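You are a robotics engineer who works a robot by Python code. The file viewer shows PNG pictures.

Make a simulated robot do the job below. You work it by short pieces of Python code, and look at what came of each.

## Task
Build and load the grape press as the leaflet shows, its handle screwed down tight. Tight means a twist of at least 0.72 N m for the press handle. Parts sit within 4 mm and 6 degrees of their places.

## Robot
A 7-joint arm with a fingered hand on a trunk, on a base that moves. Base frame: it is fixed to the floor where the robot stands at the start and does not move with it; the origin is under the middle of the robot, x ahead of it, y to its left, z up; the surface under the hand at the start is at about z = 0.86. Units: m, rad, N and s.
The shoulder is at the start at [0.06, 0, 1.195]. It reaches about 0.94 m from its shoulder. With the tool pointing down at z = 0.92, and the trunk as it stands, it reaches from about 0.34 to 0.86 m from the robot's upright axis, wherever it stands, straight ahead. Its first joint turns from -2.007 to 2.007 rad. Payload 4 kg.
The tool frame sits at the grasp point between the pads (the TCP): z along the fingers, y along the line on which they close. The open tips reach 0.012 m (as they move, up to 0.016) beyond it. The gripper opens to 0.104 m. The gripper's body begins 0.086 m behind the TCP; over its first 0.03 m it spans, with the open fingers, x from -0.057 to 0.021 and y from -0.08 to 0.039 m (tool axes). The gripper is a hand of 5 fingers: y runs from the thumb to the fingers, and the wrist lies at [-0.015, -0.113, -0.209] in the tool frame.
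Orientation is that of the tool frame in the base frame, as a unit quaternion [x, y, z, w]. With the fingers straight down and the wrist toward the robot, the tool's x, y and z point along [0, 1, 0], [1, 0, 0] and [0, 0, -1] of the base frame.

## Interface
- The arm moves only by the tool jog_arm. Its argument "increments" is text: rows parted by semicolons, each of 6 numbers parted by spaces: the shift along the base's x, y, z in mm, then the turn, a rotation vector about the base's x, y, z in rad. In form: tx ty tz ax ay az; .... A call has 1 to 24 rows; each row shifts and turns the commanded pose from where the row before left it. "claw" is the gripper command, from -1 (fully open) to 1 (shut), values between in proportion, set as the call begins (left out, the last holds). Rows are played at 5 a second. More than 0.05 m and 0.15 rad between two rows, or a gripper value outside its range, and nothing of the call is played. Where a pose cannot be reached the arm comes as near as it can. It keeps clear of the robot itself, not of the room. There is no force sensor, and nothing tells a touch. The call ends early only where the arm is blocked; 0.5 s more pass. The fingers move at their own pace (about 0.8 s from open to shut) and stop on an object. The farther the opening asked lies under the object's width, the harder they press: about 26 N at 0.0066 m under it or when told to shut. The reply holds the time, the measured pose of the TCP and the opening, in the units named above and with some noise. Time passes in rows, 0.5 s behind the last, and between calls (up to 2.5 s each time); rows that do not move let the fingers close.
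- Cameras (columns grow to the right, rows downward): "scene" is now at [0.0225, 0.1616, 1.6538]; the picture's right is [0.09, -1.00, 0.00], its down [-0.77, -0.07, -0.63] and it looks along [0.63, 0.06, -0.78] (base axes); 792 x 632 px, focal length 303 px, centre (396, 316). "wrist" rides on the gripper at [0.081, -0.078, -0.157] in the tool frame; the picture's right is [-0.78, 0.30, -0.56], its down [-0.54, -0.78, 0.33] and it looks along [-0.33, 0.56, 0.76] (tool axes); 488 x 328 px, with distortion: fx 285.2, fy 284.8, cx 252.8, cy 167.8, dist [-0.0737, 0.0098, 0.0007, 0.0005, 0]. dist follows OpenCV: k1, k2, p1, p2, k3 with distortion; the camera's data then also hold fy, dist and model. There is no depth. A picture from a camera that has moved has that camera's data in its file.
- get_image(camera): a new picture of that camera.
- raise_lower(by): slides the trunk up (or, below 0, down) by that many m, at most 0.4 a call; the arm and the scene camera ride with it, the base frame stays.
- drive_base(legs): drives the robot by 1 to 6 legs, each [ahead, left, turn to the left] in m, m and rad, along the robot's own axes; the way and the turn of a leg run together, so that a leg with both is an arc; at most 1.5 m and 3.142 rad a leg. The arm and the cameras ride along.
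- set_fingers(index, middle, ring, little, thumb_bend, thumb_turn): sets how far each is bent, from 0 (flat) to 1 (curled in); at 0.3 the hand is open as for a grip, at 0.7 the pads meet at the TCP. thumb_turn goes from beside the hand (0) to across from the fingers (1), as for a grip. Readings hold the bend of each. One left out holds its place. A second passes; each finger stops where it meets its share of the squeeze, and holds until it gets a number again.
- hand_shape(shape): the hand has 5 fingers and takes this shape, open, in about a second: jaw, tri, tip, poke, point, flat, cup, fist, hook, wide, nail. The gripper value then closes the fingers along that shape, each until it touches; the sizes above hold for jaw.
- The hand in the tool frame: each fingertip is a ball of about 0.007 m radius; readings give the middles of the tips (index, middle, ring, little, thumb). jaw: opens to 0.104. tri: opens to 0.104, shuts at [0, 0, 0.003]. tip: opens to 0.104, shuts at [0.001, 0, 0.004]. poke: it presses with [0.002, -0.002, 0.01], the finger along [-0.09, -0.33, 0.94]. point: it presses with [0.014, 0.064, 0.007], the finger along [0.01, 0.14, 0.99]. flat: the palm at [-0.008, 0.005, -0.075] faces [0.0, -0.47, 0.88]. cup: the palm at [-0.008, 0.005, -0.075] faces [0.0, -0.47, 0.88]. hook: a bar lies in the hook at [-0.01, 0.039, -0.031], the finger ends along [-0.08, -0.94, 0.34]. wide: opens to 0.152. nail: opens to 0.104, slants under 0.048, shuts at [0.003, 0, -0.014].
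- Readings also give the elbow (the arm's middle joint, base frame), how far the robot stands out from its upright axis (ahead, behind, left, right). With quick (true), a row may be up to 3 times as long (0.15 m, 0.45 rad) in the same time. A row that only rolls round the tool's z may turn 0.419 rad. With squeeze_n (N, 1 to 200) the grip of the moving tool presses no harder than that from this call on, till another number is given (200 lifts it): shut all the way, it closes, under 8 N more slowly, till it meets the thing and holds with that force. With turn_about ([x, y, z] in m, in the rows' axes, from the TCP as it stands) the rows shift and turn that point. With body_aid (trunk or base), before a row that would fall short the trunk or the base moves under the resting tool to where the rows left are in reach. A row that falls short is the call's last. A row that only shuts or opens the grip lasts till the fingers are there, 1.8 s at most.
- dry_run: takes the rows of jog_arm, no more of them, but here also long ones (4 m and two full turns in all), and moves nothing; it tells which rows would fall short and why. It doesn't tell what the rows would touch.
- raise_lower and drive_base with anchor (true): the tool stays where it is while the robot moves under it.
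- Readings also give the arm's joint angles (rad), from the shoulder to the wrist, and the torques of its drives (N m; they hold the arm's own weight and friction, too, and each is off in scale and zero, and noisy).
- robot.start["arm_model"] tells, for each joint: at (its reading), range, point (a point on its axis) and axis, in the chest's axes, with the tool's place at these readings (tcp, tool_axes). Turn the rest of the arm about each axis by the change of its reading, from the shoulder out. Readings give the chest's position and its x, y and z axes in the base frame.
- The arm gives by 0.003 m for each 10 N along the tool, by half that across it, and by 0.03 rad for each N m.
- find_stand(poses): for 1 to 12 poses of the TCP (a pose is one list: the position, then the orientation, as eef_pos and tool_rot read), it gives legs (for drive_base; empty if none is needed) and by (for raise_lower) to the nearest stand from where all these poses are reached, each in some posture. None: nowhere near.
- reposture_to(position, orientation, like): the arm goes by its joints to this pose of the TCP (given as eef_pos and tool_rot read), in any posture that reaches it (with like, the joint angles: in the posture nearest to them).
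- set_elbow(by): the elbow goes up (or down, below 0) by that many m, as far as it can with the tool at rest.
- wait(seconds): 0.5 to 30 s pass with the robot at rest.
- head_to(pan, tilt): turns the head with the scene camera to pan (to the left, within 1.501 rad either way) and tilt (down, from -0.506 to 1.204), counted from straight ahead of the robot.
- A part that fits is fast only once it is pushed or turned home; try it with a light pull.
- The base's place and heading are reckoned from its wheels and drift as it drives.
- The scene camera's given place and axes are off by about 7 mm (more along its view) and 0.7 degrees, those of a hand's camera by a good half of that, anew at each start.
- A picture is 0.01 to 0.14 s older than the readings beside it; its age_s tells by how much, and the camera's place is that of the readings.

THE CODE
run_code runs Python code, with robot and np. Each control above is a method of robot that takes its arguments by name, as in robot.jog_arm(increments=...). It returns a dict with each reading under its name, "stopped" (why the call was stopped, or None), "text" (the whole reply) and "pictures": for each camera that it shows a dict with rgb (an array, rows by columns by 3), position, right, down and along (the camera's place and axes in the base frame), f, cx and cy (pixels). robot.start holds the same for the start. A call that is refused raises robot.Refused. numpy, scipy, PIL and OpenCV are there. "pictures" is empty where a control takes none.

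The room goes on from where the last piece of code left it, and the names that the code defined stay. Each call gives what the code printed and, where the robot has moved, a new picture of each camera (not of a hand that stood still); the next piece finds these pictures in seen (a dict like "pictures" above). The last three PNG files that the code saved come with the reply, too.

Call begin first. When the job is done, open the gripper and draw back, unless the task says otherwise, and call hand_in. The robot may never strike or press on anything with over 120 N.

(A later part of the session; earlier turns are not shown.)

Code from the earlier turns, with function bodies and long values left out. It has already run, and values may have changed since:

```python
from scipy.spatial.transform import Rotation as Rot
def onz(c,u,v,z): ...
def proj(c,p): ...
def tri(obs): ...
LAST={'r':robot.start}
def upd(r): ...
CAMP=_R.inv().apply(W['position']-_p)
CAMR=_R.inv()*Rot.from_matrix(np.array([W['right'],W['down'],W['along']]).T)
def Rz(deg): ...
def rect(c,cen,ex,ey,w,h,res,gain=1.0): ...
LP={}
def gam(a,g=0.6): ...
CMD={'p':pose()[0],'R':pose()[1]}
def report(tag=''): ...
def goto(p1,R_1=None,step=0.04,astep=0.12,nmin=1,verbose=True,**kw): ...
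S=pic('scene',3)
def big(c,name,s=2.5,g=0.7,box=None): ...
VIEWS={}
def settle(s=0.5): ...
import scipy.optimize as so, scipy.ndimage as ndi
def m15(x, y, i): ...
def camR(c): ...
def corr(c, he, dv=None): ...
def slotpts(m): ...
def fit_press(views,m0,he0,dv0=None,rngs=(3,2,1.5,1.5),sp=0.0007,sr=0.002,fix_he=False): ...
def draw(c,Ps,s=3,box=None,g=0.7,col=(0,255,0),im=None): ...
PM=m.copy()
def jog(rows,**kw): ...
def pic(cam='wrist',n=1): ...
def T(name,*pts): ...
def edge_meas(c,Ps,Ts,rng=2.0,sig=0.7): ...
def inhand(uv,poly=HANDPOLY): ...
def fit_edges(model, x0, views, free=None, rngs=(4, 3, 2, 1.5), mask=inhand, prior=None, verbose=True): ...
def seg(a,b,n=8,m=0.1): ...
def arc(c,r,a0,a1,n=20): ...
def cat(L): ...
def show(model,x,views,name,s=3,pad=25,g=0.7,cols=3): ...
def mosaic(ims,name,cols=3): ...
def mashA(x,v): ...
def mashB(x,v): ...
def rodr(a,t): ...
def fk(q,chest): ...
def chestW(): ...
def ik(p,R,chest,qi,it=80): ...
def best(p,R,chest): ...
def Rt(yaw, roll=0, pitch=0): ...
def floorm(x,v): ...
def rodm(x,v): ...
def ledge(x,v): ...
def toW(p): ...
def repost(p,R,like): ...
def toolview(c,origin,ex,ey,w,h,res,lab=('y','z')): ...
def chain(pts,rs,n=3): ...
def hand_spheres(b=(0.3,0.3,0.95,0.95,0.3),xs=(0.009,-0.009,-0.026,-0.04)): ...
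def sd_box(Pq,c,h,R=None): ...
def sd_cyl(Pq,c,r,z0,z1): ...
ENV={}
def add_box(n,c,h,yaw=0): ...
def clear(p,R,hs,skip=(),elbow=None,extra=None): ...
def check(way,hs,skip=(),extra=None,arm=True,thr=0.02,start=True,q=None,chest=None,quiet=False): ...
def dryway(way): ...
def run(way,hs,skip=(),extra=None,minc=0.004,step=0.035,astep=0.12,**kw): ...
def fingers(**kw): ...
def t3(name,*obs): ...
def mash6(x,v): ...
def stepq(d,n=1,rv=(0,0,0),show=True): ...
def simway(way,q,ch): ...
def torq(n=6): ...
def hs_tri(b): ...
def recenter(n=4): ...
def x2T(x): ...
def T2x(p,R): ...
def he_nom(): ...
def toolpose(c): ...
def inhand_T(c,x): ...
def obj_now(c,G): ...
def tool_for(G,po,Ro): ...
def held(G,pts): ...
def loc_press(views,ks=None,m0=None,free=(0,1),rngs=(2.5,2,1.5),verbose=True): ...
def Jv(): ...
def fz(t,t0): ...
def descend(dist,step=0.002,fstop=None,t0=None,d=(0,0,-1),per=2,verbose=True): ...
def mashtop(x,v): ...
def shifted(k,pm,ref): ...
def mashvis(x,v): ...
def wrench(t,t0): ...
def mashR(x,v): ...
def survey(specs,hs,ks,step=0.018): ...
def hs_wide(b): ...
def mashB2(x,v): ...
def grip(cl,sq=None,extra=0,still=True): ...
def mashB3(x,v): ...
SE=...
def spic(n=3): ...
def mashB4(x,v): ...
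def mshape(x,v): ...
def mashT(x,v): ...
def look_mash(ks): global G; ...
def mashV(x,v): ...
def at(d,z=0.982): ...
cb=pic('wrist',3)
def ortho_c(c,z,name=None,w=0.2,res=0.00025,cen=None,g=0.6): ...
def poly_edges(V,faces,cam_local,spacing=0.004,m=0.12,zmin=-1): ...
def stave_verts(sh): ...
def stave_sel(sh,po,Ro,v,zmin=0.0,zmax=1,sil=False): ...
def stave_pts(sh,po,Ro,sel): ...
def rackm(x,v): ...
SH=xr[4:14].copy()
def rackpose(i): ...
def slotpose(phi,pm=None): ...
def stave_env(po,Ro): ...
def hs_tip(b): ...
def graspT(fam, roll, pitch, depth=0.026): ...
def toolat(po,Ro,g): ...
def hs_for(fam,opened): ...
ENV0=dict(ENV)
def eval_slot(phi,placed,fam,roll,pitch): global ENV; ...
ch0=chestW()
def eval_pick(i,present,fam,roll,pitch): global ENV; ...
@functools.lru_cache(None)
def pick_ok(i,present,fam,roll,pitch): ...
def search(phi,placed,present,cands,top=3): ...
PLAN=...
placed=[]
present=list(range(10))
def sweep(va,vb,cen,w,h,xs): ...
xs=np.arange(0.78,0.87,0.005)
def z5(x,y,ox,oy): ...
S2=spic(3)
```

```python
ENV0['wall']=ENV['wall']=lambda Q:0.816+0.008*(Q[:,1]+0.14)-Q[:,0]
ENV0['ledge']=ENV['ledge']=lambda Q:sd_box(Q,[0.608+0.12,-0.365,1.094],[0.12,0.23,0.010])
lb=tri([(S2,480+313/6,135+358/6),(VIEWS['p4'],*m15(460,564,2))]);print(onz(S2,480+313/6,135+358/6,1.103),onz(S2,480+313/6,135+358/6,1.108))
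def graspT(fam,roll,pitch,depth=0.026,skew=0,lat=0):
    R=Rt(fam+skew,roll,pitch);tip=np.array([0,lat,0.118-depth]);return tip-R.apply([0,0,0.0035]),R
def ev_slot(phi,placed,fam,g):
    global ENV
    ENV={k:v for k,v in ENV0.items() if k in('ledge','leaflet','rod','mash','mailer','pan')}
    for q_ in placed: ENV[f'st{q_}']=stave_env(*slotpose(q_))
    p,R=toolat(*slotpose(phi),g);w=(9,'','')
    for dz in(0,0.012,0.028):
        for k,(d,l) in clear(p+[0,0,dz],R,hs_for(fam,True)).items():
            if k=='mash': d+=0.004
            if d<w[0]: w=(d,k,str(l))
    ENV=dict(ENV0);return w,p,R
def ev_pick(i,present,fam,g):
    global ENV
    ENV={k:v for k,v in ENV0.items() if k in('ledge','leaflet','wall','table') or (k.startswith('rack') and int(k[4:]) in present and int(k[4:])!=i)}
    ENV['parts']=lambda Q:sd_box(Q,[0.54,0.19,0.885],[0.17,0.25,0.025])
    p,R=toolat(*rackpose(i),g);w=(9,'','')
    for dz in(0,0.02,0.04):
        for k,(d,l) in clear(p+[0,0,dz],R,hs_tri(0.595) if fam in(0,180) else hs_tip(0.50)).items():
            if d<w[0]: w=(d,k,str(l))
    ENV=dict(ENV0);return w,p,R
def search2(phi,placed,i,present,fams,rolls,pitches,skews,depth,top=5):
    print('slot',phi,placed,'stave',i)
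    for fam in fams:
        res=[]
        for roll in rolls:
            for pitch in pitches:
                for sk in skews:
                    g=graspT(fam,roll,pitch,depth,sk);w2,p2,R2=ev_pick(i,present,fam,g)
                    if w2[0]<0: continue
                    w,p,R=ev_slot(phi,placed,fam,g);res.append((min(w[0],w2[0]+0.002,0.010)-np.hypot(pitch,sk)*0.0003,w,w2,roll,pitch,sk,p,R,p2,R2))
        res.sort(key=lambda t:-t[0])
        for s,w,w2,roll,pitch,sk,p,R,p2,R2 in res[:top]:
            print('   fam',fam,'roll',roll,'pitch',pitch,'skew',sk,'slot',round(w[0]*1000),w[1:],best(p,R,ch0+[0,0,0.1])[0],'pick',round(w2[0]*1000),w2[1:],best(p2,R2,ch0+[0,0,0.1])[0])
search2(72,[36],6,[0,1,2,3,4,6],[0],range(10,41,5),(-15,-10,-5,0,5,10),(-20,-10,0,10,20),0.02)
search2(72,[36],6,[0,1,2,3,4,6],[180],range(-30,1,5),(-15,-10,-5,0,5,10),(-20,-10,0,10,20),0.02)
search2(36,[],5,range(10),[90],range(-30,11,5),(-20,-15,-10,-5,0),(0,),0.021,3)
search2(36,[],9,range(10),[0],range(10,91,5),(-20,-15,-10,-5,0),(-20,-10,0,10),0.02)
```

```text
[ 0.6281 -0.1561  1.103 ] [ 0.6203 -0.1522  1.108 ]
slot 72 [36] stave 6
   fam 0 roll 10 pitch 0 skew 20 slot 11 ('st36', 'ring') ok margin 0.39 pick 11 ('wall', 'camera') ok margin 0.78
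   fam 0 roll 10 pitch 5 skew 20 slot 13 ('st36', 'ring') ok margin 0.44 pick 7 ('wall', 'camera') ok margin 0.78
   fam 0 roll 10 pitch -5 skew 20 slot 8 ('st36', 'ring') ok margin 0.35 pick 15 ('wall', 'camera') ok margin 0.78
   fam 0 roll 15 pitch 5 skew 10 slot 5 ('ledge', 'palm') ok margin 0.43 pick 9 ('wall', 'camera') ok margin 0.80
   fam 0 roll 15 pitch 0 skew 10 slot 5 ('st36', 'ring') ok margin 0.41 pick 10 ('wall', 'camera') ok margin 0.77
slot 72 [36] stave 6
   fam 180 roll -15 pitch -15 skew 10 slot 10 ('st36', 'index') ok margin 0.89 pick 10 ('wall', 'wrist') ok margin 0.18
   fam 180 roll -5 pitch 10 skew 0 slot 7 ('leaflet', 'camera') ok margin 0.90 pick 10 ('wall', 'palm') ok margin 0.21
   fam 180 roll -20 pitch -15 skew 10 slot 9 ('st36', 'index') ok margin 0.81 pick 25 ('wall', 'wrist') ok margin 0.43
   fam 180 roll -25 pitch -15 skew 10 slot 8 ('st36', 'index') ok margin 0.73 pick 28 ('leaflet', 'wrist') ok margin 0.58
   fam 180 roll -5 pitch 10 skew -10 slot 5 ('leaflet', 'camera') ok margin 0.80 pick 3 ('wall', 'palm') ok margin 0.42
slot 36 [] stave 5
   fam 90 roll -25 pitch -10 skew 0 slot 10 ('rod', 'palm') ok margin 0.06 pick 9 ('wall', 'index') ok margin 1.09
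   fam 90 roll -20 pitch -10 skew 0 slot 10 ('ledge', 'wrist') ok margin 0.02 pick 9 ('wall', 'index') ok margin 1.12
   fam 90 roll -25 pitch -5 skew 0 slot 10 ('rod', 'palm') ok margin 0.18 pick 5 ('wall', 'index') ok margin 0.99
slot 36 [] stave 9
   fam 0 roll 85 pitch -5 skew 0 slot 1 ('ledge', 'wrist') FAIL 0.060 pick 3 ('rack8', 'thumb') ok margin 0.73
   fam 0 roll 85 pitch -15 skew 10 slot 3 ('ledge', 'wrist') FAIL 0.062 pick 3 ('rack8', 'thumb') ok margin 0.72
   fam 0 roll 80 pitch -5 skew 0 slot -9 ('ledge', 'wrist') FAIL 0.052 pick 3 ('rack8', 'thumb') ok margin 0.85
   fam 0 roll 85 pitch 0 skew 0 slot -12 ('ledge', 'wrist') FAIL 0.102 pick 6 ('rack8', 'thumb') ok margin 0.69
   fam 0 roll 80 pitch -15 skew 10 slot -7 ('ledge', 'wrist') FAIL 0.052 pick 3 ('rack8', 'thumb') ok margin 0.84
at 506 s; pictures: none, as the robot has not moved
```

```python
g=graspT(90,-22,-8,0.021)
print(ev_slot(36,[],90,g)[0],ev_pick(5,range(10),90,g)[0])
p2,R2=toolat(*rackpose(5),g);p,R=toolat(*slotpose(36),g);print(p2,p)
mid=Rz(60)*R2
way=[(p2+[-0.01,0,0.06],R2),(p2,R2),(p2+[0,0,0.03],R2),([0.62,0.1,1.04],R2),([0.54,0.0,1.06],mid),([0.54,-0.12,1.06],R),(p+[0.005,0.01,0.035],R),(p,R)]
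for dz in(0.15,0.25,0.33):
    ch=ch0+[0,0,dz];q=ik(way[0][0],R2,ch,[-0.2,0.7,0,1.3,-0.3,0.5,0.5])[0]
    print(dz);print('\n'.join(simway(way,q,ch)[0]))
ENV['parts']=ENV0['parts']=lambda Q:sd_box(Q,[0.54,0.19,0.885],[0.17,0.25,0.025])
check(way,hs_tip(0.53),skip=('rack5',),start=False,q=q,chest=ch)
```

```text
(np.float64(0.014498526458736529), 'rod', 'palm') (np.float64(0.00738032209210455), 'wall', 'index')
[0.7573 0.1591 0.9792] [ 0.559  -0.23    1.0182]
0.15
[0] amp 1.6 mg 1.07 q6min 0.44 e 0.000 q [-0.59  1.11 -0.41  1.1  -0.62  0.44  0.85]
[1] amp 1.4 mg 1.07 q6min 0.45 e 0.000 q [-0.57  1.06 -0.39  1.11 -0.62  0.47  0.8 ]
[2] amp 3.0 mg 0.90 q6min 0.19 e 0.000 q [-0.9   0.76 -0.72  1.75 -0.75  0.19  1.03]
[3] amp 1.2 mg 0.60 q6min -1.08 e 0.000 q [-0.5   0.63 -0.94  2.02 -1.43 -1.08  0.48]
[4] amp 1.0 mg 0.03 q6min -1.98 e 0.000 q [ 0.07  1.04 -0.8   1.18 -2.05 -1.98 -0.06]
[5] amp 2.3 mg 0.01 q6min -2.00 e 0.013 q [ 0.44  1.17 -0.46  0.73 -2.24 -2.    0.09]
[6] amp 1.1 mg 0.01 q6min -2.00 e 0.007 q [ 0.47  1.22 -0.42  0.73 -2.28 -1.98  0.05]
0.25
[0] amp 1.9 mg 0.99 q6min 0.34 e 0.000 q [-0.63  1.34 -0.52  1.02 -0.58  0.34  0.99]
[1] amp 1.7 mg 1.00 q6min 0.34 e 0.000 q [-0.62  1.27 -0.5   1.06 -0.59  0.36  0.95]
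[2] amp 3.2 mg 0.92 q6min -0.02 e 0.000 q [-0.98  1.1  -0.85  1.74 -0.59 -0.02  1.14]
[3] amp 1.2 mg 0.53 q6min -1.48 e 0.000 q [-0.64  1.21 -1.15  2.02 -0.96 -1.48  0.43]
[4] amp 0.9 mg 0.01 q6min -2.00 e 0.004 q [-0.02  1.34 -1.03  1.18 -1.77 -2.   -0.21]
[5] amp 2.2 mg 0.01 q6min -2.00 e 0.006 q [ 0.34  1.4  -0.8   0.72 -1.93 -2.   -0.06]
[6] amp 1.2 mg 0.01 q6min -2.00 e 0.002 q [ 0.38  1.47 -0.78  0.68 -1.93 -1.98 -0.07]
0.33
[0] amp 2.1 mg 0.85 q6min 0.29 e 0.000 q [-0.63  1.55 -0.6   0.89 -0.51  0.31  1.06]
[1] amp 2.0 mg 0.87 q6min 0.31 e 0.000 q [-0.64  1.47 -0.58  0.95 -0.52  0.31  1.02]
[2] amp 3.5 mg 0.94 q6min -0.12 e 0.000 q [-1.01  1.36 -0.88  1.66 -0.45 -0.12  1.22]
[3] amp 1.2 mg 0.35 q6min -1.66 e 0.000 q [-0.71  1.65 -1.21  1.95 -0.58 -1.66  0.57]
[4] amp 1.0 mg 0.01 q6min -2.00 e 0.007 q [-0.03  1.56 -1.12  1.11 -1.56 -2.   -0.24]
[5] amp 2.3 mg 0.01 q6min -2.00 e 0.003 q [ 0.33  1.62 -1.02  0.62 -1.66 -2.   -0.08]
[6] amp 1.4 mg 0.01 q6min -2.00 e 0.000 q [ 0.39  1.69 -1.01  0.52 -1.65 -1.97 -0.07]
clearance: {'wall': (9, 'index', 0), 'rod': (14, 'palm', 6), 'ledge': (15, 'wrist', 6), 'mash': (18, 'thumb', 6)} ik err 0.0000 margin 0.14 minq6 -1.87 q [ 0.47  1.61 -0.58  0.52 -2.07 -1.86 -0.03]
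at 506 s; pictures: none, as the robot has not moved
```

```python
PM[:2]=[0.4933,-0.2762];PC=PM[:2].copy()
ZG=0.095
def fit_stave(views,po,Ro,prior=(0.002,0.002,0.001,0.03,0.03,0.05),zmin=0.0,zmax=1,rngs=(3,2,1.5),verbose=True,mask=inhand,sil=False):
    gp=po+Ro.apply([0,0,ZG]);sel={id(v):stave_sel(SH,po,Ro,v,zmin,zmax,sil) for v in views}
    def T(x):
        R=Rot.from_rotvec(x[3:])*Ro;return gp+x[:3]-R.apply([0,0,ZG]),R
    def model(x,v): return stave_pts(SH,*T(x),sel[id(v)])
    x=fit_edges(model,np.zeros(6),views,rngs=rngs,prior=prior,verbose=False,mask=mask)
    p,R=T(x)
    if verbose:
        es=[]
        for v in views:
            Ps,Ts=model(x,v);q,nn,ok,w=edge_meas(v,Ps,Ts,1.5)
            if 'raw' in v and mask is not None: ok&=~mask(q)
            e=((proj(v,Ps)-q)*nn).sum(1)[ok];es.append((len(e),round(float(np.median(np.abs(e))),2) if len(e) else None))
        print('stave dgrasp mm',np.round(x[:3]*1000,1),'drot deg',np.round(np.degrees(x[3:]),1),'dbottom',np.round((p-po)*1000,1),es)
    return p,R,model,x
def show_stave(views,po,Ro,name,s=4,pad=20,cols=3,extra=None,zmin=0):
    ims=[]
    for v in views:
        Ps=stave_pts(SH,po,Ro,stave_sel(SH,po,Ro,v,zmin))[0];uv=proj(v,Ps);H,Wd=v['rgb'].shape[:2]
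        box=(int(np.clip(uv[:,0].min()-pad,0,Wd-20)),int(np.clip(uv[:,1].min()-pad,0,H-20)),int(np.clip(uv[:,0].max()+pad,20,Wd)),int(np.clip(uv[:,1].max()+pad,20,H)))
        a=draw(v,Ps,s,box)
        if extra is not None: a=draw(v,extra,s,box,im=a,col=(255,255,0))
        ims.append(a)
    if name: mosaic(ims,name,cols)
    return ims
r=upd(robot.hand_shape(shape='tri'));grip(0.42,None,1.5)
g=graspT(0,25,0,0.022);p2,R2=toolat(*rackpose(9),g)
run([([0.50,-0.15,1.17],Rt(-20,5)),([0.55,-0.02,1.11],Rt(-50,15)),([0.66,0.02,1.07],R2),(p2+[-0.01,0.0,0.06],R2)],hs_tri(0.595),step=0.02,astep=0.09)
settle();c=pic('wrist',3);po,Ro,_,_=fit_stave([c],*rackpose(9),zmin=0.015,prior=(0.003,0.003,0.0005,0.02,0.02,0.03));show_stave([c],po,Ro,'a.png',5,40);
```

```text
grip w 0.0312 [0.59, 0.58, 0.95, 0.96, 0.58, 1.0] [[9.1, 22.1, 3.9], [-7.7, 22.7, 4.0], [-24.9, -7.7, -55.6], [-35.4, -8.5, -61.4], [0.6, -23.3, 2.7]]
clearance: {} ik err 0.0000 margin 0.30 minq6 0.76 q [-0.37  0.82 -0.49  1.   -0.38  1.07  1.94]
 cmd [ 0.7454 -0.0343  1.0382] err mm [ 1.9 -0.1 -0.3] deg [-0.2  0.3 -0.1] w 0.0312 q [-0.28  0.79 -0.3   1.   -0.54  1.1   2.01]
stave dgrasp mm [ 0.5 -1.3 -0.2] drot deg [-1.  1. -1.] dbottom [-1.1 -2.9 -0.1] [(41, 0.5)]
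at 520 s; pictures: scene, wrist, a.png
```

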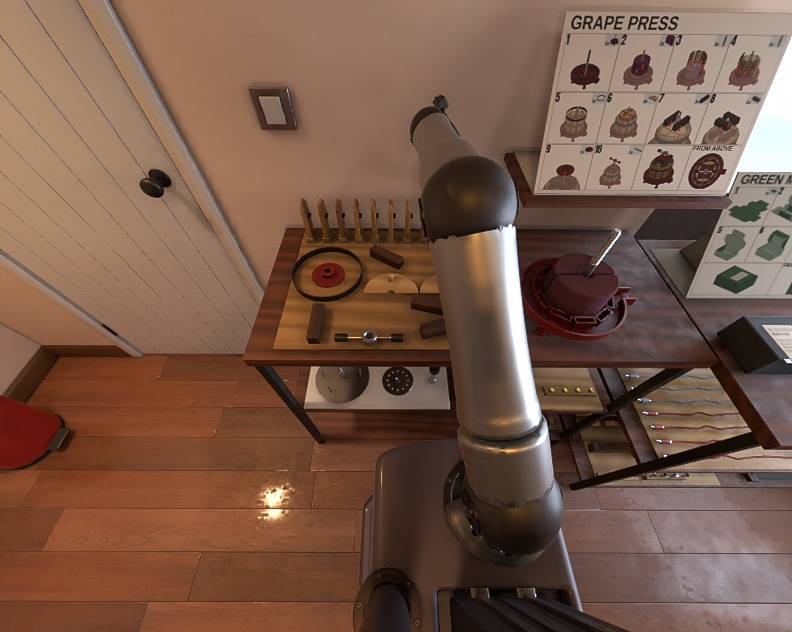

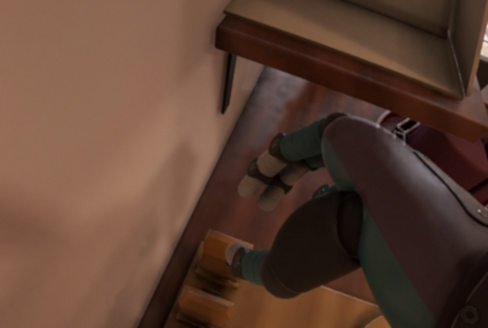

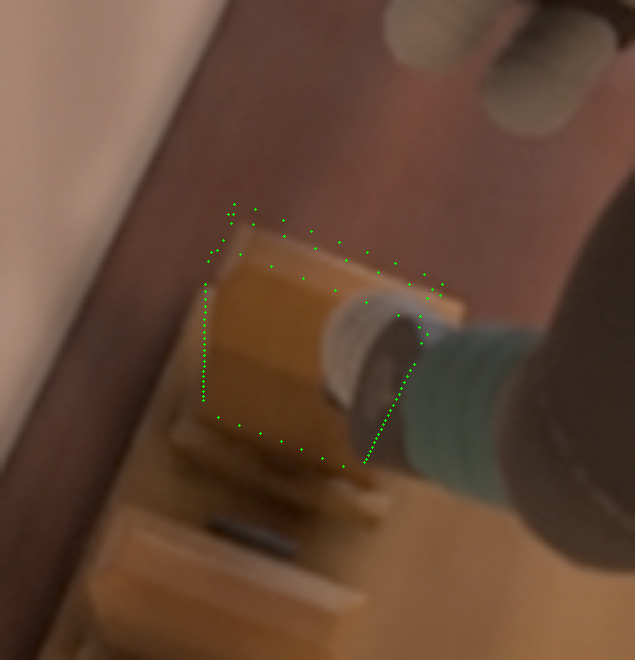

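```python
def gradmaps(v):
    if 'gm' not in v:
        im=np.log(v['rgb'].astype(np.float32)+10)
        gx=np.stack([ndi.gaussian_filter(im[...,k],0.8,order=(0,1)) for k in range(3)],-1);gy=np.stack([ndi.gaussian_filter(im[...,k],0.8,order=(1,0)) for k in range(3)],-1)
        v['gm']=((gx*gx).sum(-1),(gx*gy).sum(-1),(gy*gy).sum(-1))
    return v['gm']
def edge_score(v,Ps,Ts,okm=None):
    uv=proj(v,Ps);t=proj(v,Ps+Ts*0.001)-uv;L=np.linalg.norm(t,axis=1)+1e-9;t=t/L[:,None];n=np.stack([-t[:,1],t[:,0]],1)
    A,B_,C=[ndi.map_coordinates(m,[uv[:,1],uv[:,0]],order=1,mode='constant') for m in gradmaps(v)]
    gn=np.sqrt(np.maximum(A*n[:,0]**2+2*B_*n[:,0]*n[:,1]+C*n[:,1]**2,0));gt=np.sqrt(np.maximum(A*t[:,0]**2+2*B_*t[:,0]*t[:,1]+C*t[:,1]**2,0))
    s=np.tanh((gn-gt)/0.08)*L
    return (s*(okm if okm is not None else 1)).sum()
def coarse_stave(views,po,Ro,prior,zmin=0,zmax=1,n=1500,mask=inhand,seed=0):
    gp=po+Ro.apply([0,0,ZG]);sel=[stave_sel(SH,po,Ro,v,zmin,zmax) for v in views];loc=[stave_pts(SH,np.zeros(3),Rot.identity(),s) for s in sel]
    oks=[~mask(proj(v,stave_pts(SH,po,Ro,s)[0])) if ('raw' in v and mask is not None) else None for v,s in zip(views,sel)]
    prior=np.array(prior);rg=np.random.default_rng(seed)
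    def f(x):
        M=(Rot.from_rotvec(x[3:])*Ro).as_matrix();p=gp+x[:3]-M[:,2]*ZG
        return sum(edge_score(v,l[0]@M.T+p,l[1]@M.T,o) for v,l,o in zip(views,loc,oks))-0.5*np.sum((x/prior)**2)
    X=rg.normal(size=(n,6))*prior;X[0]=0;F=np.array([f(x) for x in X])
    for sc in(0.4,0.2,0.1):
        top=X[np.argsort(-F)[:10]];X=np.vstack([top,np.repeat(top,30,0)+rg.normal(size=(300,6))*prior*sc]);F=np.array([f(x) for x in X])
    x=X[F.argmax()];R=Rot.from_rotvec(x[3:])*Ro
    print('coarse dgrasp',np.round(x[:3]*1000,1),'drot',np.round(np.degrees(x[3:]),1),'dbottom',np.round((gp+x[:3]-R.apply([0,0,ZG])-po)*1000,1),'score',round(F.max(),1),'vs',round(f(np.zeros(6)),1))
    return gp+x[:3]-R.apply([0,0,ZG]),R
po,Ro=coarse_stave([c],*rackpose(9),(0.003,0.003,0.0005,0.02,0.02,0.03),zmin=0.015)
a=show_stave([c],po,Ro,None,6,30)
po3,Ro3=coarse_stave([VIEWS['s2'],VIEWS['s3']],*rackpose(9),(0.003,0.003,0.0005,0.02,0.02,0.03),zmin=0.02)
mosaic(a+[big(c,None,6,0.7,(165,200,290,320))]+show_stave([VIEWS['s2'],VIEWS['s3']],po3,Ro3,None,5,15),'a.png',2)
```

```text
coarse dgrasp [-1.4  0.7  0.3] drot [ 1.6  0.4 -0.9] dbottom [-2.   3.5  0.3] score 22.9 vs 18.0
coarse dgrasp [ 0.8 -0.   0. ] drot [ 0.2  1.1 -0.1] dbottom [-1.   0.3  0. ] score 81.5 vs 79.2
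at 520 s; pictures: a.png
```

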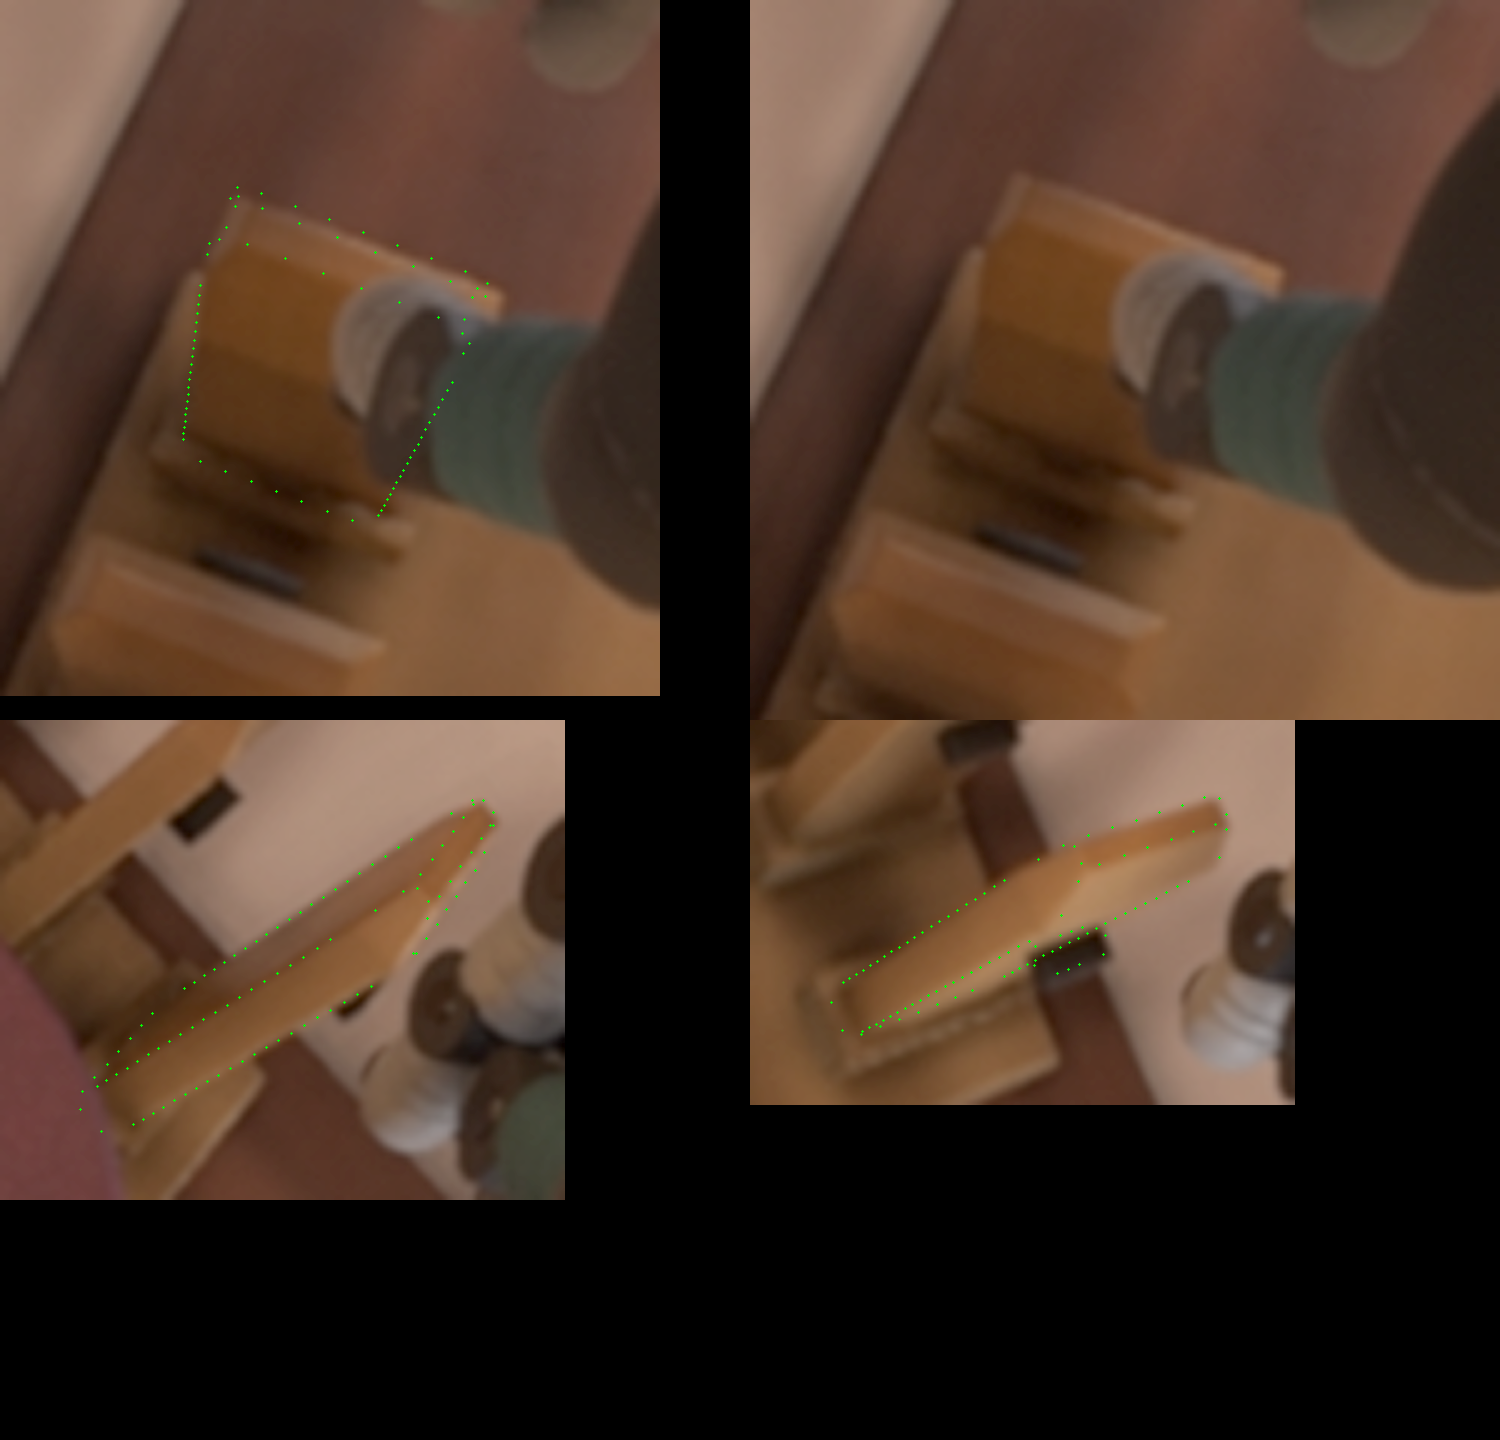

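```python
def cmd_for(c,p,R):
    # command that brings the camera-seen tool pose to (p,R)
    pt,Rt_=toolpose(c);pc,Rc_=c['cmd'];return pc+(np.array(p)-pt),R
po,Ro=rackpose(9);po=po+[-0.002,0.0008,0]
pg,Rg=cmd_for(c,*toolat(po,Ro,g));print(pg,toolpose(c)[0]-c['cmd'][0])
goto(pg+[0,0,0.035],Rg,step=0.005)
run([(pg,Rg)],hs_tri(0.595),skip=('rack9',),step=0.003,minc=-0.001)
c=pic('wrist',3);c0=c;po,Ro=coarse_stave([c],po,Ro,(0.002,0.002,0.0005,0.015,0.015,0.02),zmin=0.015);a=show_stave([c],po,Ro,None,5,30)
grip(1,16,0.8)
goto(pg+[0,0,0.02],step=0.002);goto(pg+[-0.005,0,0.05],step=0.004);settle()
c=pic('wrist',3);mosaic(a+[big(c,None,5,0.7,(170,170,320,320))],'a.png',2);print(LAST['r']['fingertips'])
```

```text
[ 0.753  -0.035   0.9789] [ 0.0004  0.0014 -0.0007]
 cmd [ 0.753  -0.035   1.0139] err mm [2.7 2.3 1.4] deg [-0.2  0.2  0. ] w 0.0312 q [-0.28  0.83 -0.3   1.   -0.54  1.07  2.03]
clearance: {'rack8': (7, 'thumb', 0)} ik err 0.0000 margin 0.94 minq6 0.99 q [-0.31  0.88 -0.36  1.05 -0.5   0.99  2.07]
 cmd [ 0.753  -0.035   0.9789] err mm [1.2 0.8 1.1] deg [-0.2  0.2  0. ] w 0.0312 q [-0.29  0.87 -0.32  1.04 -0.55  1.    2.08]
coarse dgrasp [ 1.7 -1.1  0.2] drot [ 0.4 -0.3 -0.1] dbottom [ 2.1 -0.4  0.2] score 34.9 vs 11.5
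grip w 0.0068 [0.68, 0.68, 1.0, 1.0, 0.67, 1.0] [[9.0, 10.2, 4.3], [-8.0, 9.9, 4.0], [-25.0, -4.0, -66.5], [-37.3, -5.1, -71.4], [0.1, -12.3, 2.2]]
 cmd [ 0.753  -0.035   0.9989] err mm [ 3.2  1.1 -0.5] deg [-0.2  0.2 -0.1] w 0.0068 q [-0.28  0.85 -0.31  1.01 -0.54  1.04  2.05]
 cmd [ 0.748  -0.035   1.0289] err mm [ 1.4  1.9 -0.1] deg [-0.2  0.2  0. ] w 0.0068 q [-0.29  0.81 -0.32  1.   -0.53  1.08  2.01]
[[0.0091, 0.0104, 0.0042], [-0.0088, 0.0092, 0.0035], [-0.025, -0.004, -0.0665], [-0.0373, -0.0051, -0.0714], [-0.0011, -0.0122, 0.0024]]
at 533 s; pictures: scene, wrist, a.png
```

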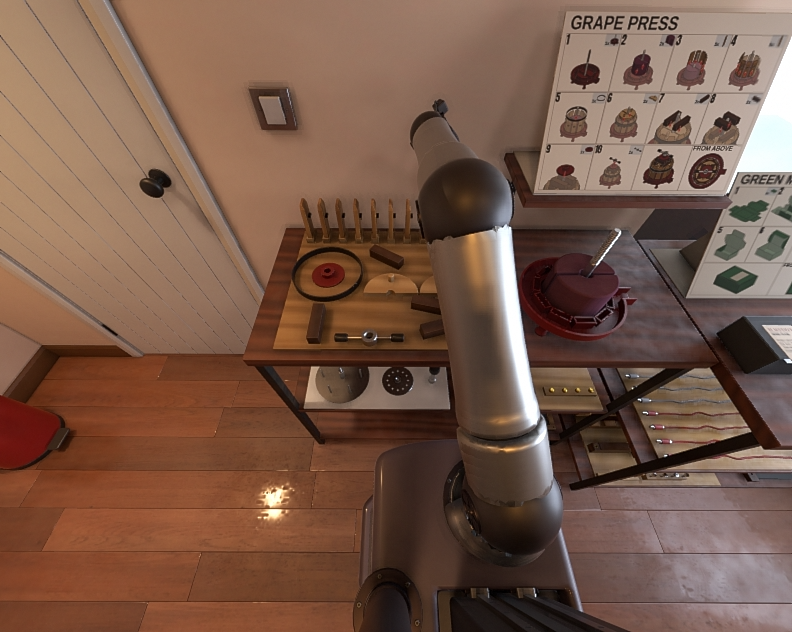

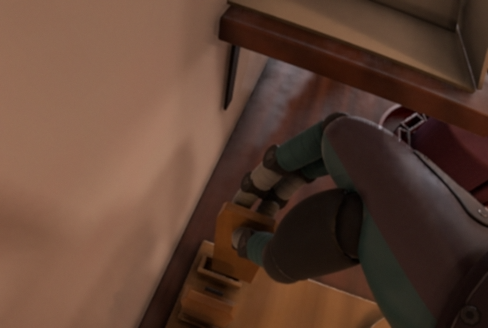

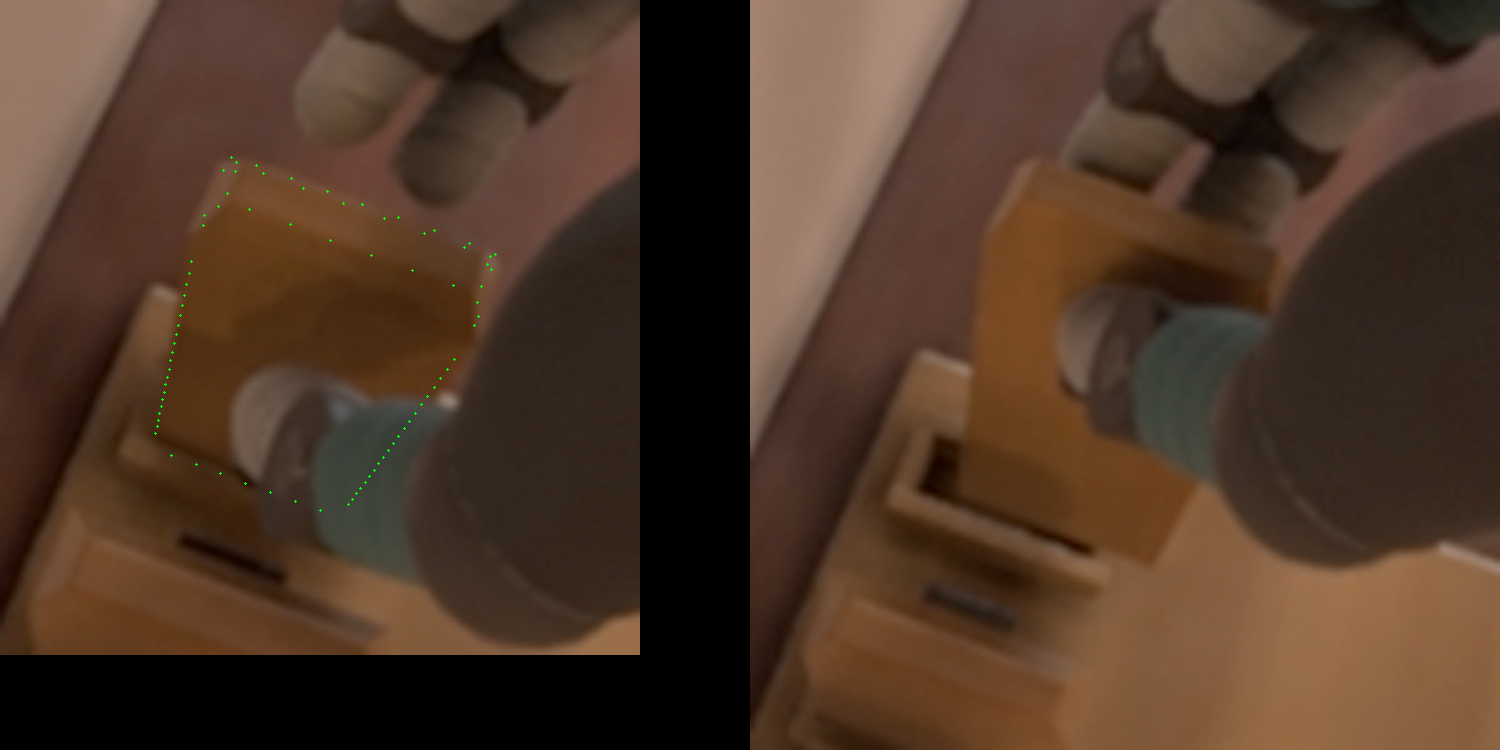

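```python
def G_from(c,po,Ro):
    p,R=toolpose(c);return R.inv().apply(po-p),R.inv()*Ro
def now_from(c,G):
    p,R=toolpose(c);return p+R.apply(G[0]),R*G[1]
def STS(G): return held(G,[[0,v,z,0.009] for v in(-0.013,0.013) for z in np.linspace(0.009,0.109,7)])
G=G_from(c0,po,Ro);G0=G
po,Ro=coarse_stave([c],*now_from(c,G),(0.0015,0.0015,0.001,0.05,0.05,0.04))
po,Ro,_,_=fit_stave([c],po,Ro,prior=(0.001,0.001,0.0007,0.02,0.02,0.02),rngs=(1.5,1.2));G=G_from(c,po,Ro)
ims=show_stave([c],po,Ro,None,6,20)
run([([0.66,-0.01,1.06],CMD['R']),([0.46,0.12,1.13],Rt(-35,25))],hs_tri(0.67),extra=STS(G),skip=('rack9',),step=0.015,astep=0.06);del ENV['rack9']
settle();c=pic('wrist',3);S2=spic(4);po,Ro=now_from(c,G)
mosaic(ims+show_stave([c],po,Ro,None,6,20)+show_stave([S2],po,Ro,None,8,15),'a.png',3)
```

```text
coarse dgrasp [-1.4  1.4 -0.2] drot [ 4.4  2.7 -0.9] dbottom [-5.8  8.6  0.2] score 46.7 vs 28.1
stave dgrasp mm [ 0.1  0.2 -0. ] drot deg [-0.1 -0.6 -0.8] dbottom [ 1.2  0.1 -0.1] [(33, 0.25)]
clearance: {'rack8': (18, 'held', 0)} ik err 0.0000 margin 0.07 minq6 0.78 q [-0.84 -0.24 -0.38  2.   -0.67  0.78  1.54]
 cmd [0.46 0.12 1.13] err mm [ 1.1  1.7 -0.1] deg [-0.4  0.  -0.2] w 0.0074 q [-0.65 -0.22 -0.22  2.   -0.6   0.76  1.49]
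at 539 s; pictures: scene, wrist, a.png
```

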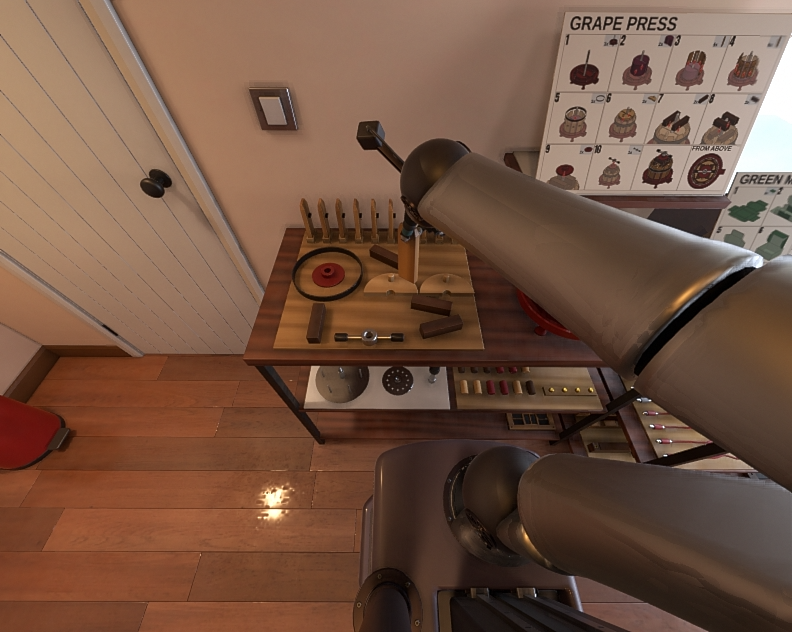

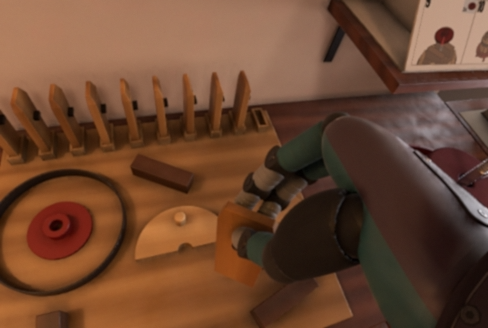

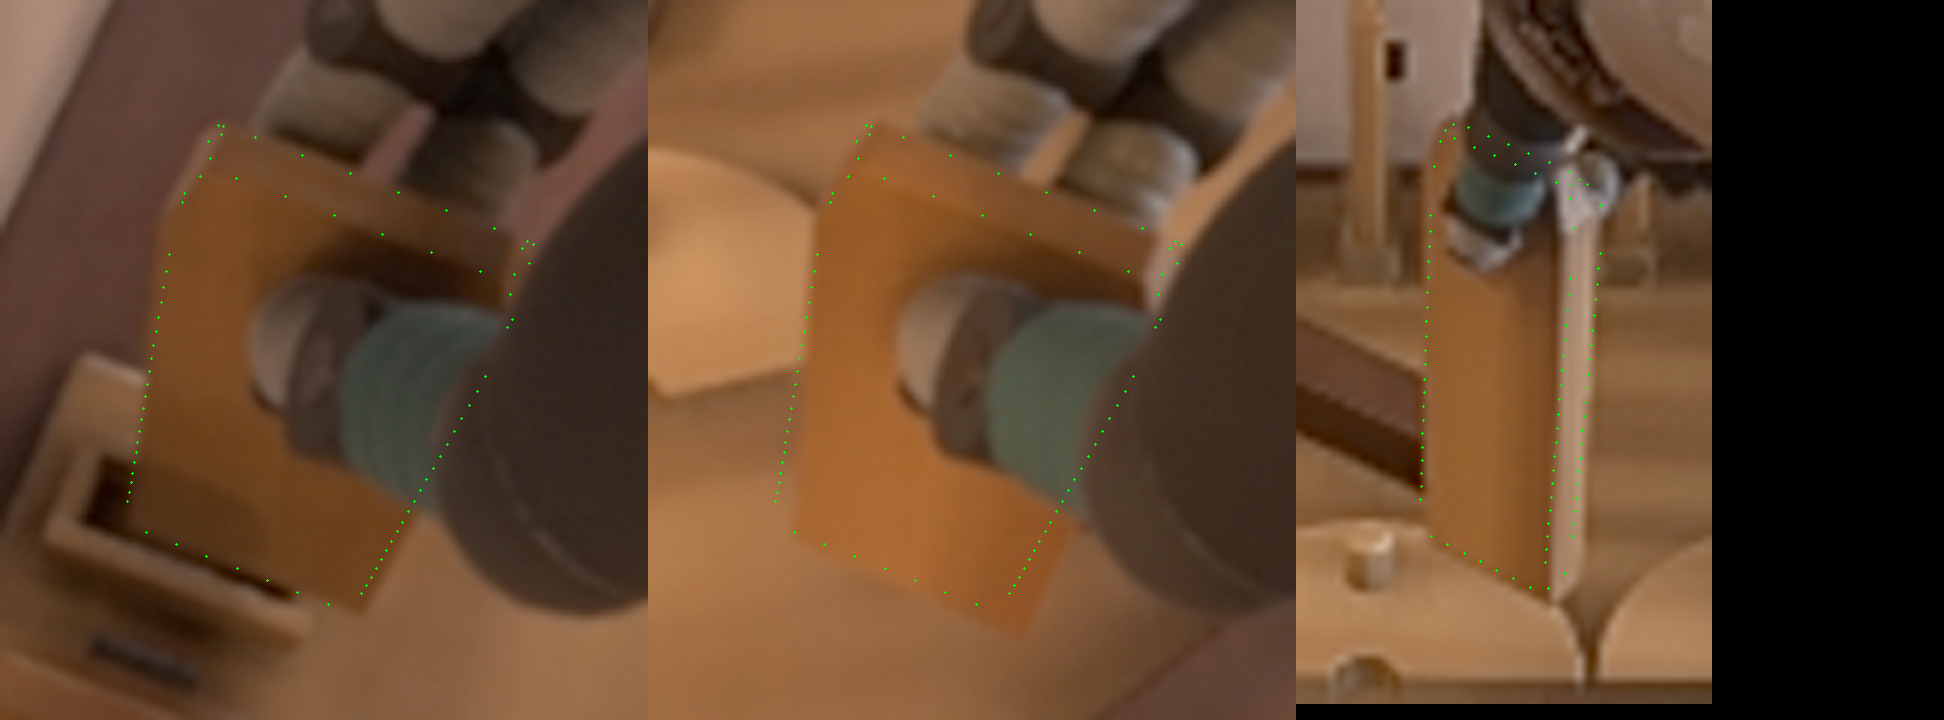

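```python
def track(G,c,extra=(),pr=(0.001,0.001,0.0007,0.03,0.03,0.02),zmin=0,verbose=False):
    vs_=[c]+list(extra)
    po,Ro=coarse_stave(vs_,*now_from(c,G),pr,n=600,zmin=zmin)
    po,Ro,_,_=fit_stave(vs_,po,Ro,prior=(0.0007,0.0007,0.0005,0.015,0.015,0.015),rngs=(1.5,1.2),verbose=verbose,zmin=zmin);G=G_from(c,po,Ro)
    print('  t',LAST['r']['time'],'foot in tool',np.round(G[0]*1000,1),'rot vs grasp',np.round(np.degrees((G0[1].inv()*G[1]).as_rotvec()),1),np.round(np.array(LAST['r']['fingertips'])[[0,1,4]]*1000,1).tolist())
    return G,po,Ro
G,po,Ro=track(G,c)
for i in range(2):
    settle(4.0);c=pic('wrist',3);G,po,Ro=track(G,c)
Rshow=Rt(-10,40,-30)
run([([0.52,0.16,1.27],Rshow)],hs_tri(0.67),extra=STS(G),step=0.015,astep=0.06)
settle();c=pic('wrist',3);G,po,Ro=track(G,c);S2=spic(5)
mosaic(show_stave([c],po,Ro,None,6,20)+show_stave([S2],po,Ro,None,8,15),'a.png',3)
```

```text
coarse dgrasp [-0.3 -0.  -0. ] drot [-1.4  1.8 -0.7] dbottom [-3.3 -2.2  0.3] score 34.9 vs 27.0
  t 538.7 foot in tool [-48.3 -10.2  87.9] rot vs grasp [-4.8  4.7 -2.8] [[7.9, 10.0, 3.7], [-9.5, 7.6, 3.2], [-1.1, -12.2, 2.4]]
coarse dgrasp [-0.3 -0.5  0.2] drot [-0.9 -0.4  0.1] dbottom [ 0.3 -1.9  0.1] score 32.6 vs 29.0
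  t 542.7 foot in tool [-49.   -8.7  87.6] rot vs grasp [-5.   3.7 -2.2] [[8.2, 9.1, 3.1], [-9.5, 7.6, 3.2], [-2.7, -12.1, 2.8]]
coarse dgrasp [-0.4 -0.7 -0.1] drot [-1.4 -0.6 -0.2] dbottom [ 0.5 -2.9 -0.1] score 30.8 vs 21.5
  t 546.7 foot in tool [-50.6  -6.6  86.8] rot vs grasp [-5.8  2.6 -2.8] [[7.2, 9.0, 3.7], [-11.1, 8.2, 2.5], [-2.3, -12.9, 3.2]]
clearance: {} ik err 0.0000 margin 0.06 minq6 0.37 q [-0.4  -0.25 -0.    1.9  -0.9   0.37  1.7 ]
 cmd [0.52 0.16 1.27] err mm [0.  1.  1.3] deg [-0.1 -0.1 -0.3] w 0.0059 q [-0.5  -0.24 -0.08  1.89 -0.97  0.4   1.75]
coarse dgrasp [-0.7  0.1 -0.4] drot [-1.6  1.5  0.3] dbottom [-3.  -2.1 -1.5] score 36.7 vs 27.5
  t 550.0 foot in tool [-54.1  -8.9  84.7] rot vs grasp [-8.2  3.6 -1.9] [[8.3, 7.4, 2.7], [-8.7, 8.8, 2.6], [-1.5, -12.7, 2.1]]
at 550 s; pictures: scene, wrist, a.png
```

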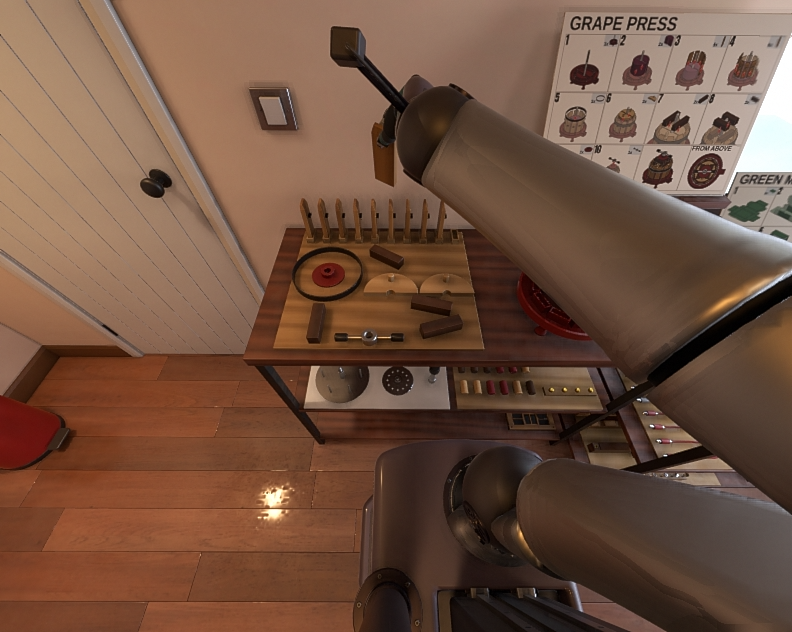

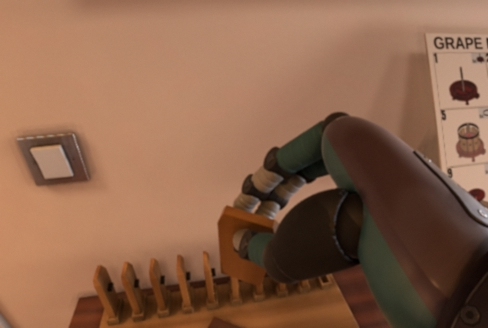

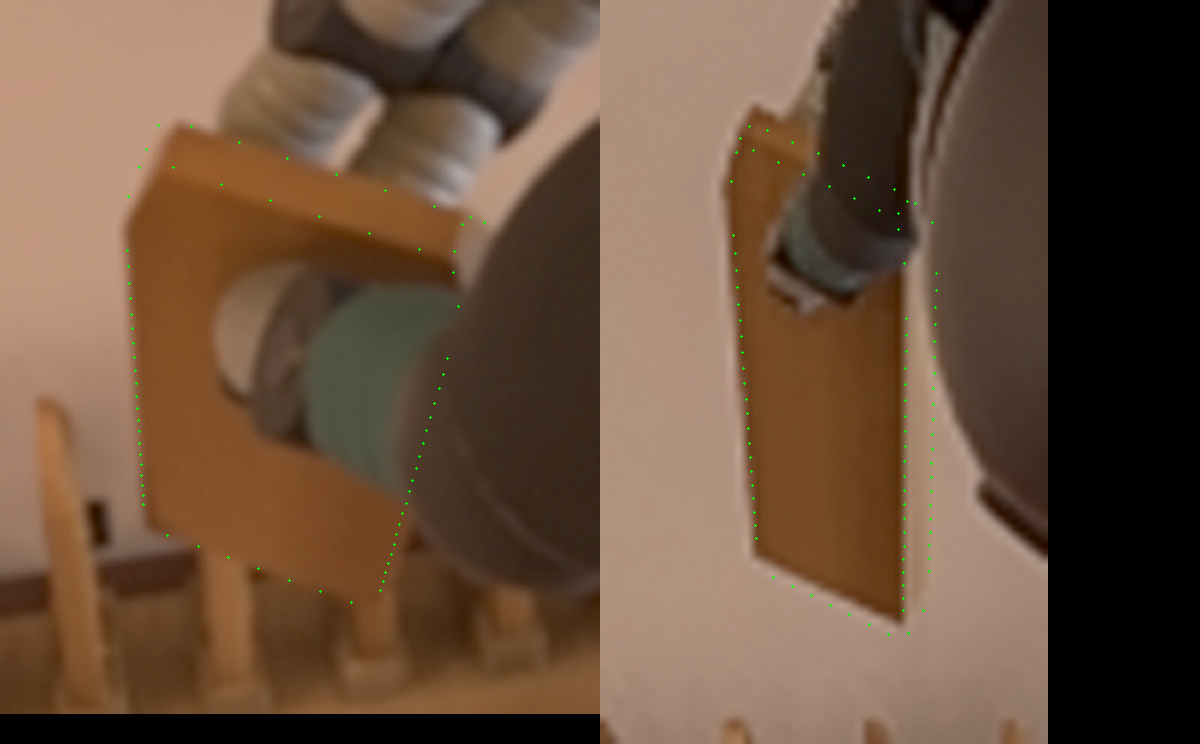

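```python
import inspect
print(SH,ZG,CAMP,CAMR.as_rotvec())
```

```text
[0.012  0.0385 0.1058 0.1175 0.0053 0.0337 0.0753 0.0139 0.0064 0.0065] 0.095 [ 0.0817 -0.0771 -0.1584] [-0.6774  0.6721  2.5038]
at 550 s; pictures: none, as the robot has not moved
```

```python
c=pic('wrist',3);s=spic(2)
big(c,'w.png',2.5);big(s,'s.png',1.6)
G,po,Ro=track(G,c)
print(po,np.degrees(Ro.as_rotvec()));report()
print(LAST['r']['text'])
import os;print([f for f in os.listdir('.') if f.endswith('png')])
print(type(LP),len(LP))
```

```text
coarse dgrasp [-0.9 -0.2 -0.2] drot [-0.1  1.1  0.6] dbottom [-2.7 -0.1 -0.9] score 37.4 vs 36.0
  t 550.0 foot in tool [-54.9 -11.1  83.8] rot vs grasp [-8.8  4.6 -1.5] [[8.3, 7.4, 2.7], [-8.7, 8.8, 2.6], [-1.5, -12.7, 2.1]]
[0.5541 0.1636 1.174 ] [  5.4185 -19.5053 -28.5875]
 cmd [0.52 0.16 1.27] err mm [-0.   0.9  0.9] deg [-0.2 -0.1 -0.3] w 0.0059 q [-0.5  -0.24 -0.07  1.89 -0.97  0.4   1.76]
time: 550.0
eef_pos: [0.553, 0.4105, 1.2709]
tool_rot: [0.634, 0.656, 0.396, -0.105]
gripper_width: 0.0059
shape: tri
bend: [0.7, 0.7, 1.0, 1.0, 0.67, 1.0]
fingertips: [[0.0083, 0.0074, 0.0027], [-0.0087, 0.0088, 0.0026], [-0.025, -0.004, -0.0665], [-0.0373, -0.0051, -0.0714], [-0.0015, -0.0127, 0.0021]]
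joint angles: [-0.499, -0.243, -0.073, 1.894, -0.972, 0.403, 1.756]
joint torques: [-0.55, -3.56, 1.17, -8.76, -0.41, -0.95, -0.08]
elbow: [0.1431, 0.0153, 1.3839]
trunk travel left (down, up): [-0.625, 0.365]
robot x, y, heading: [0.1386, 0.0613, 0.409]
stands out: [0.545, 0.276, 0.276, 0.276]
chest position: [0.1393, 0.0621, 1.0439]
chest axes: [[0.9187, 0.3949, -0.0005], [-0.3949, 0.9187, -0.0008], [0.0001, 0.0009, 1.0]]
head pan, tilt: [0.002, 0.949]
['a.png', 'c.png', 's.png', 'w.png', 'b.png']
<class 'dict'> 14
at 550 s; pictures: w.png, s.png
```

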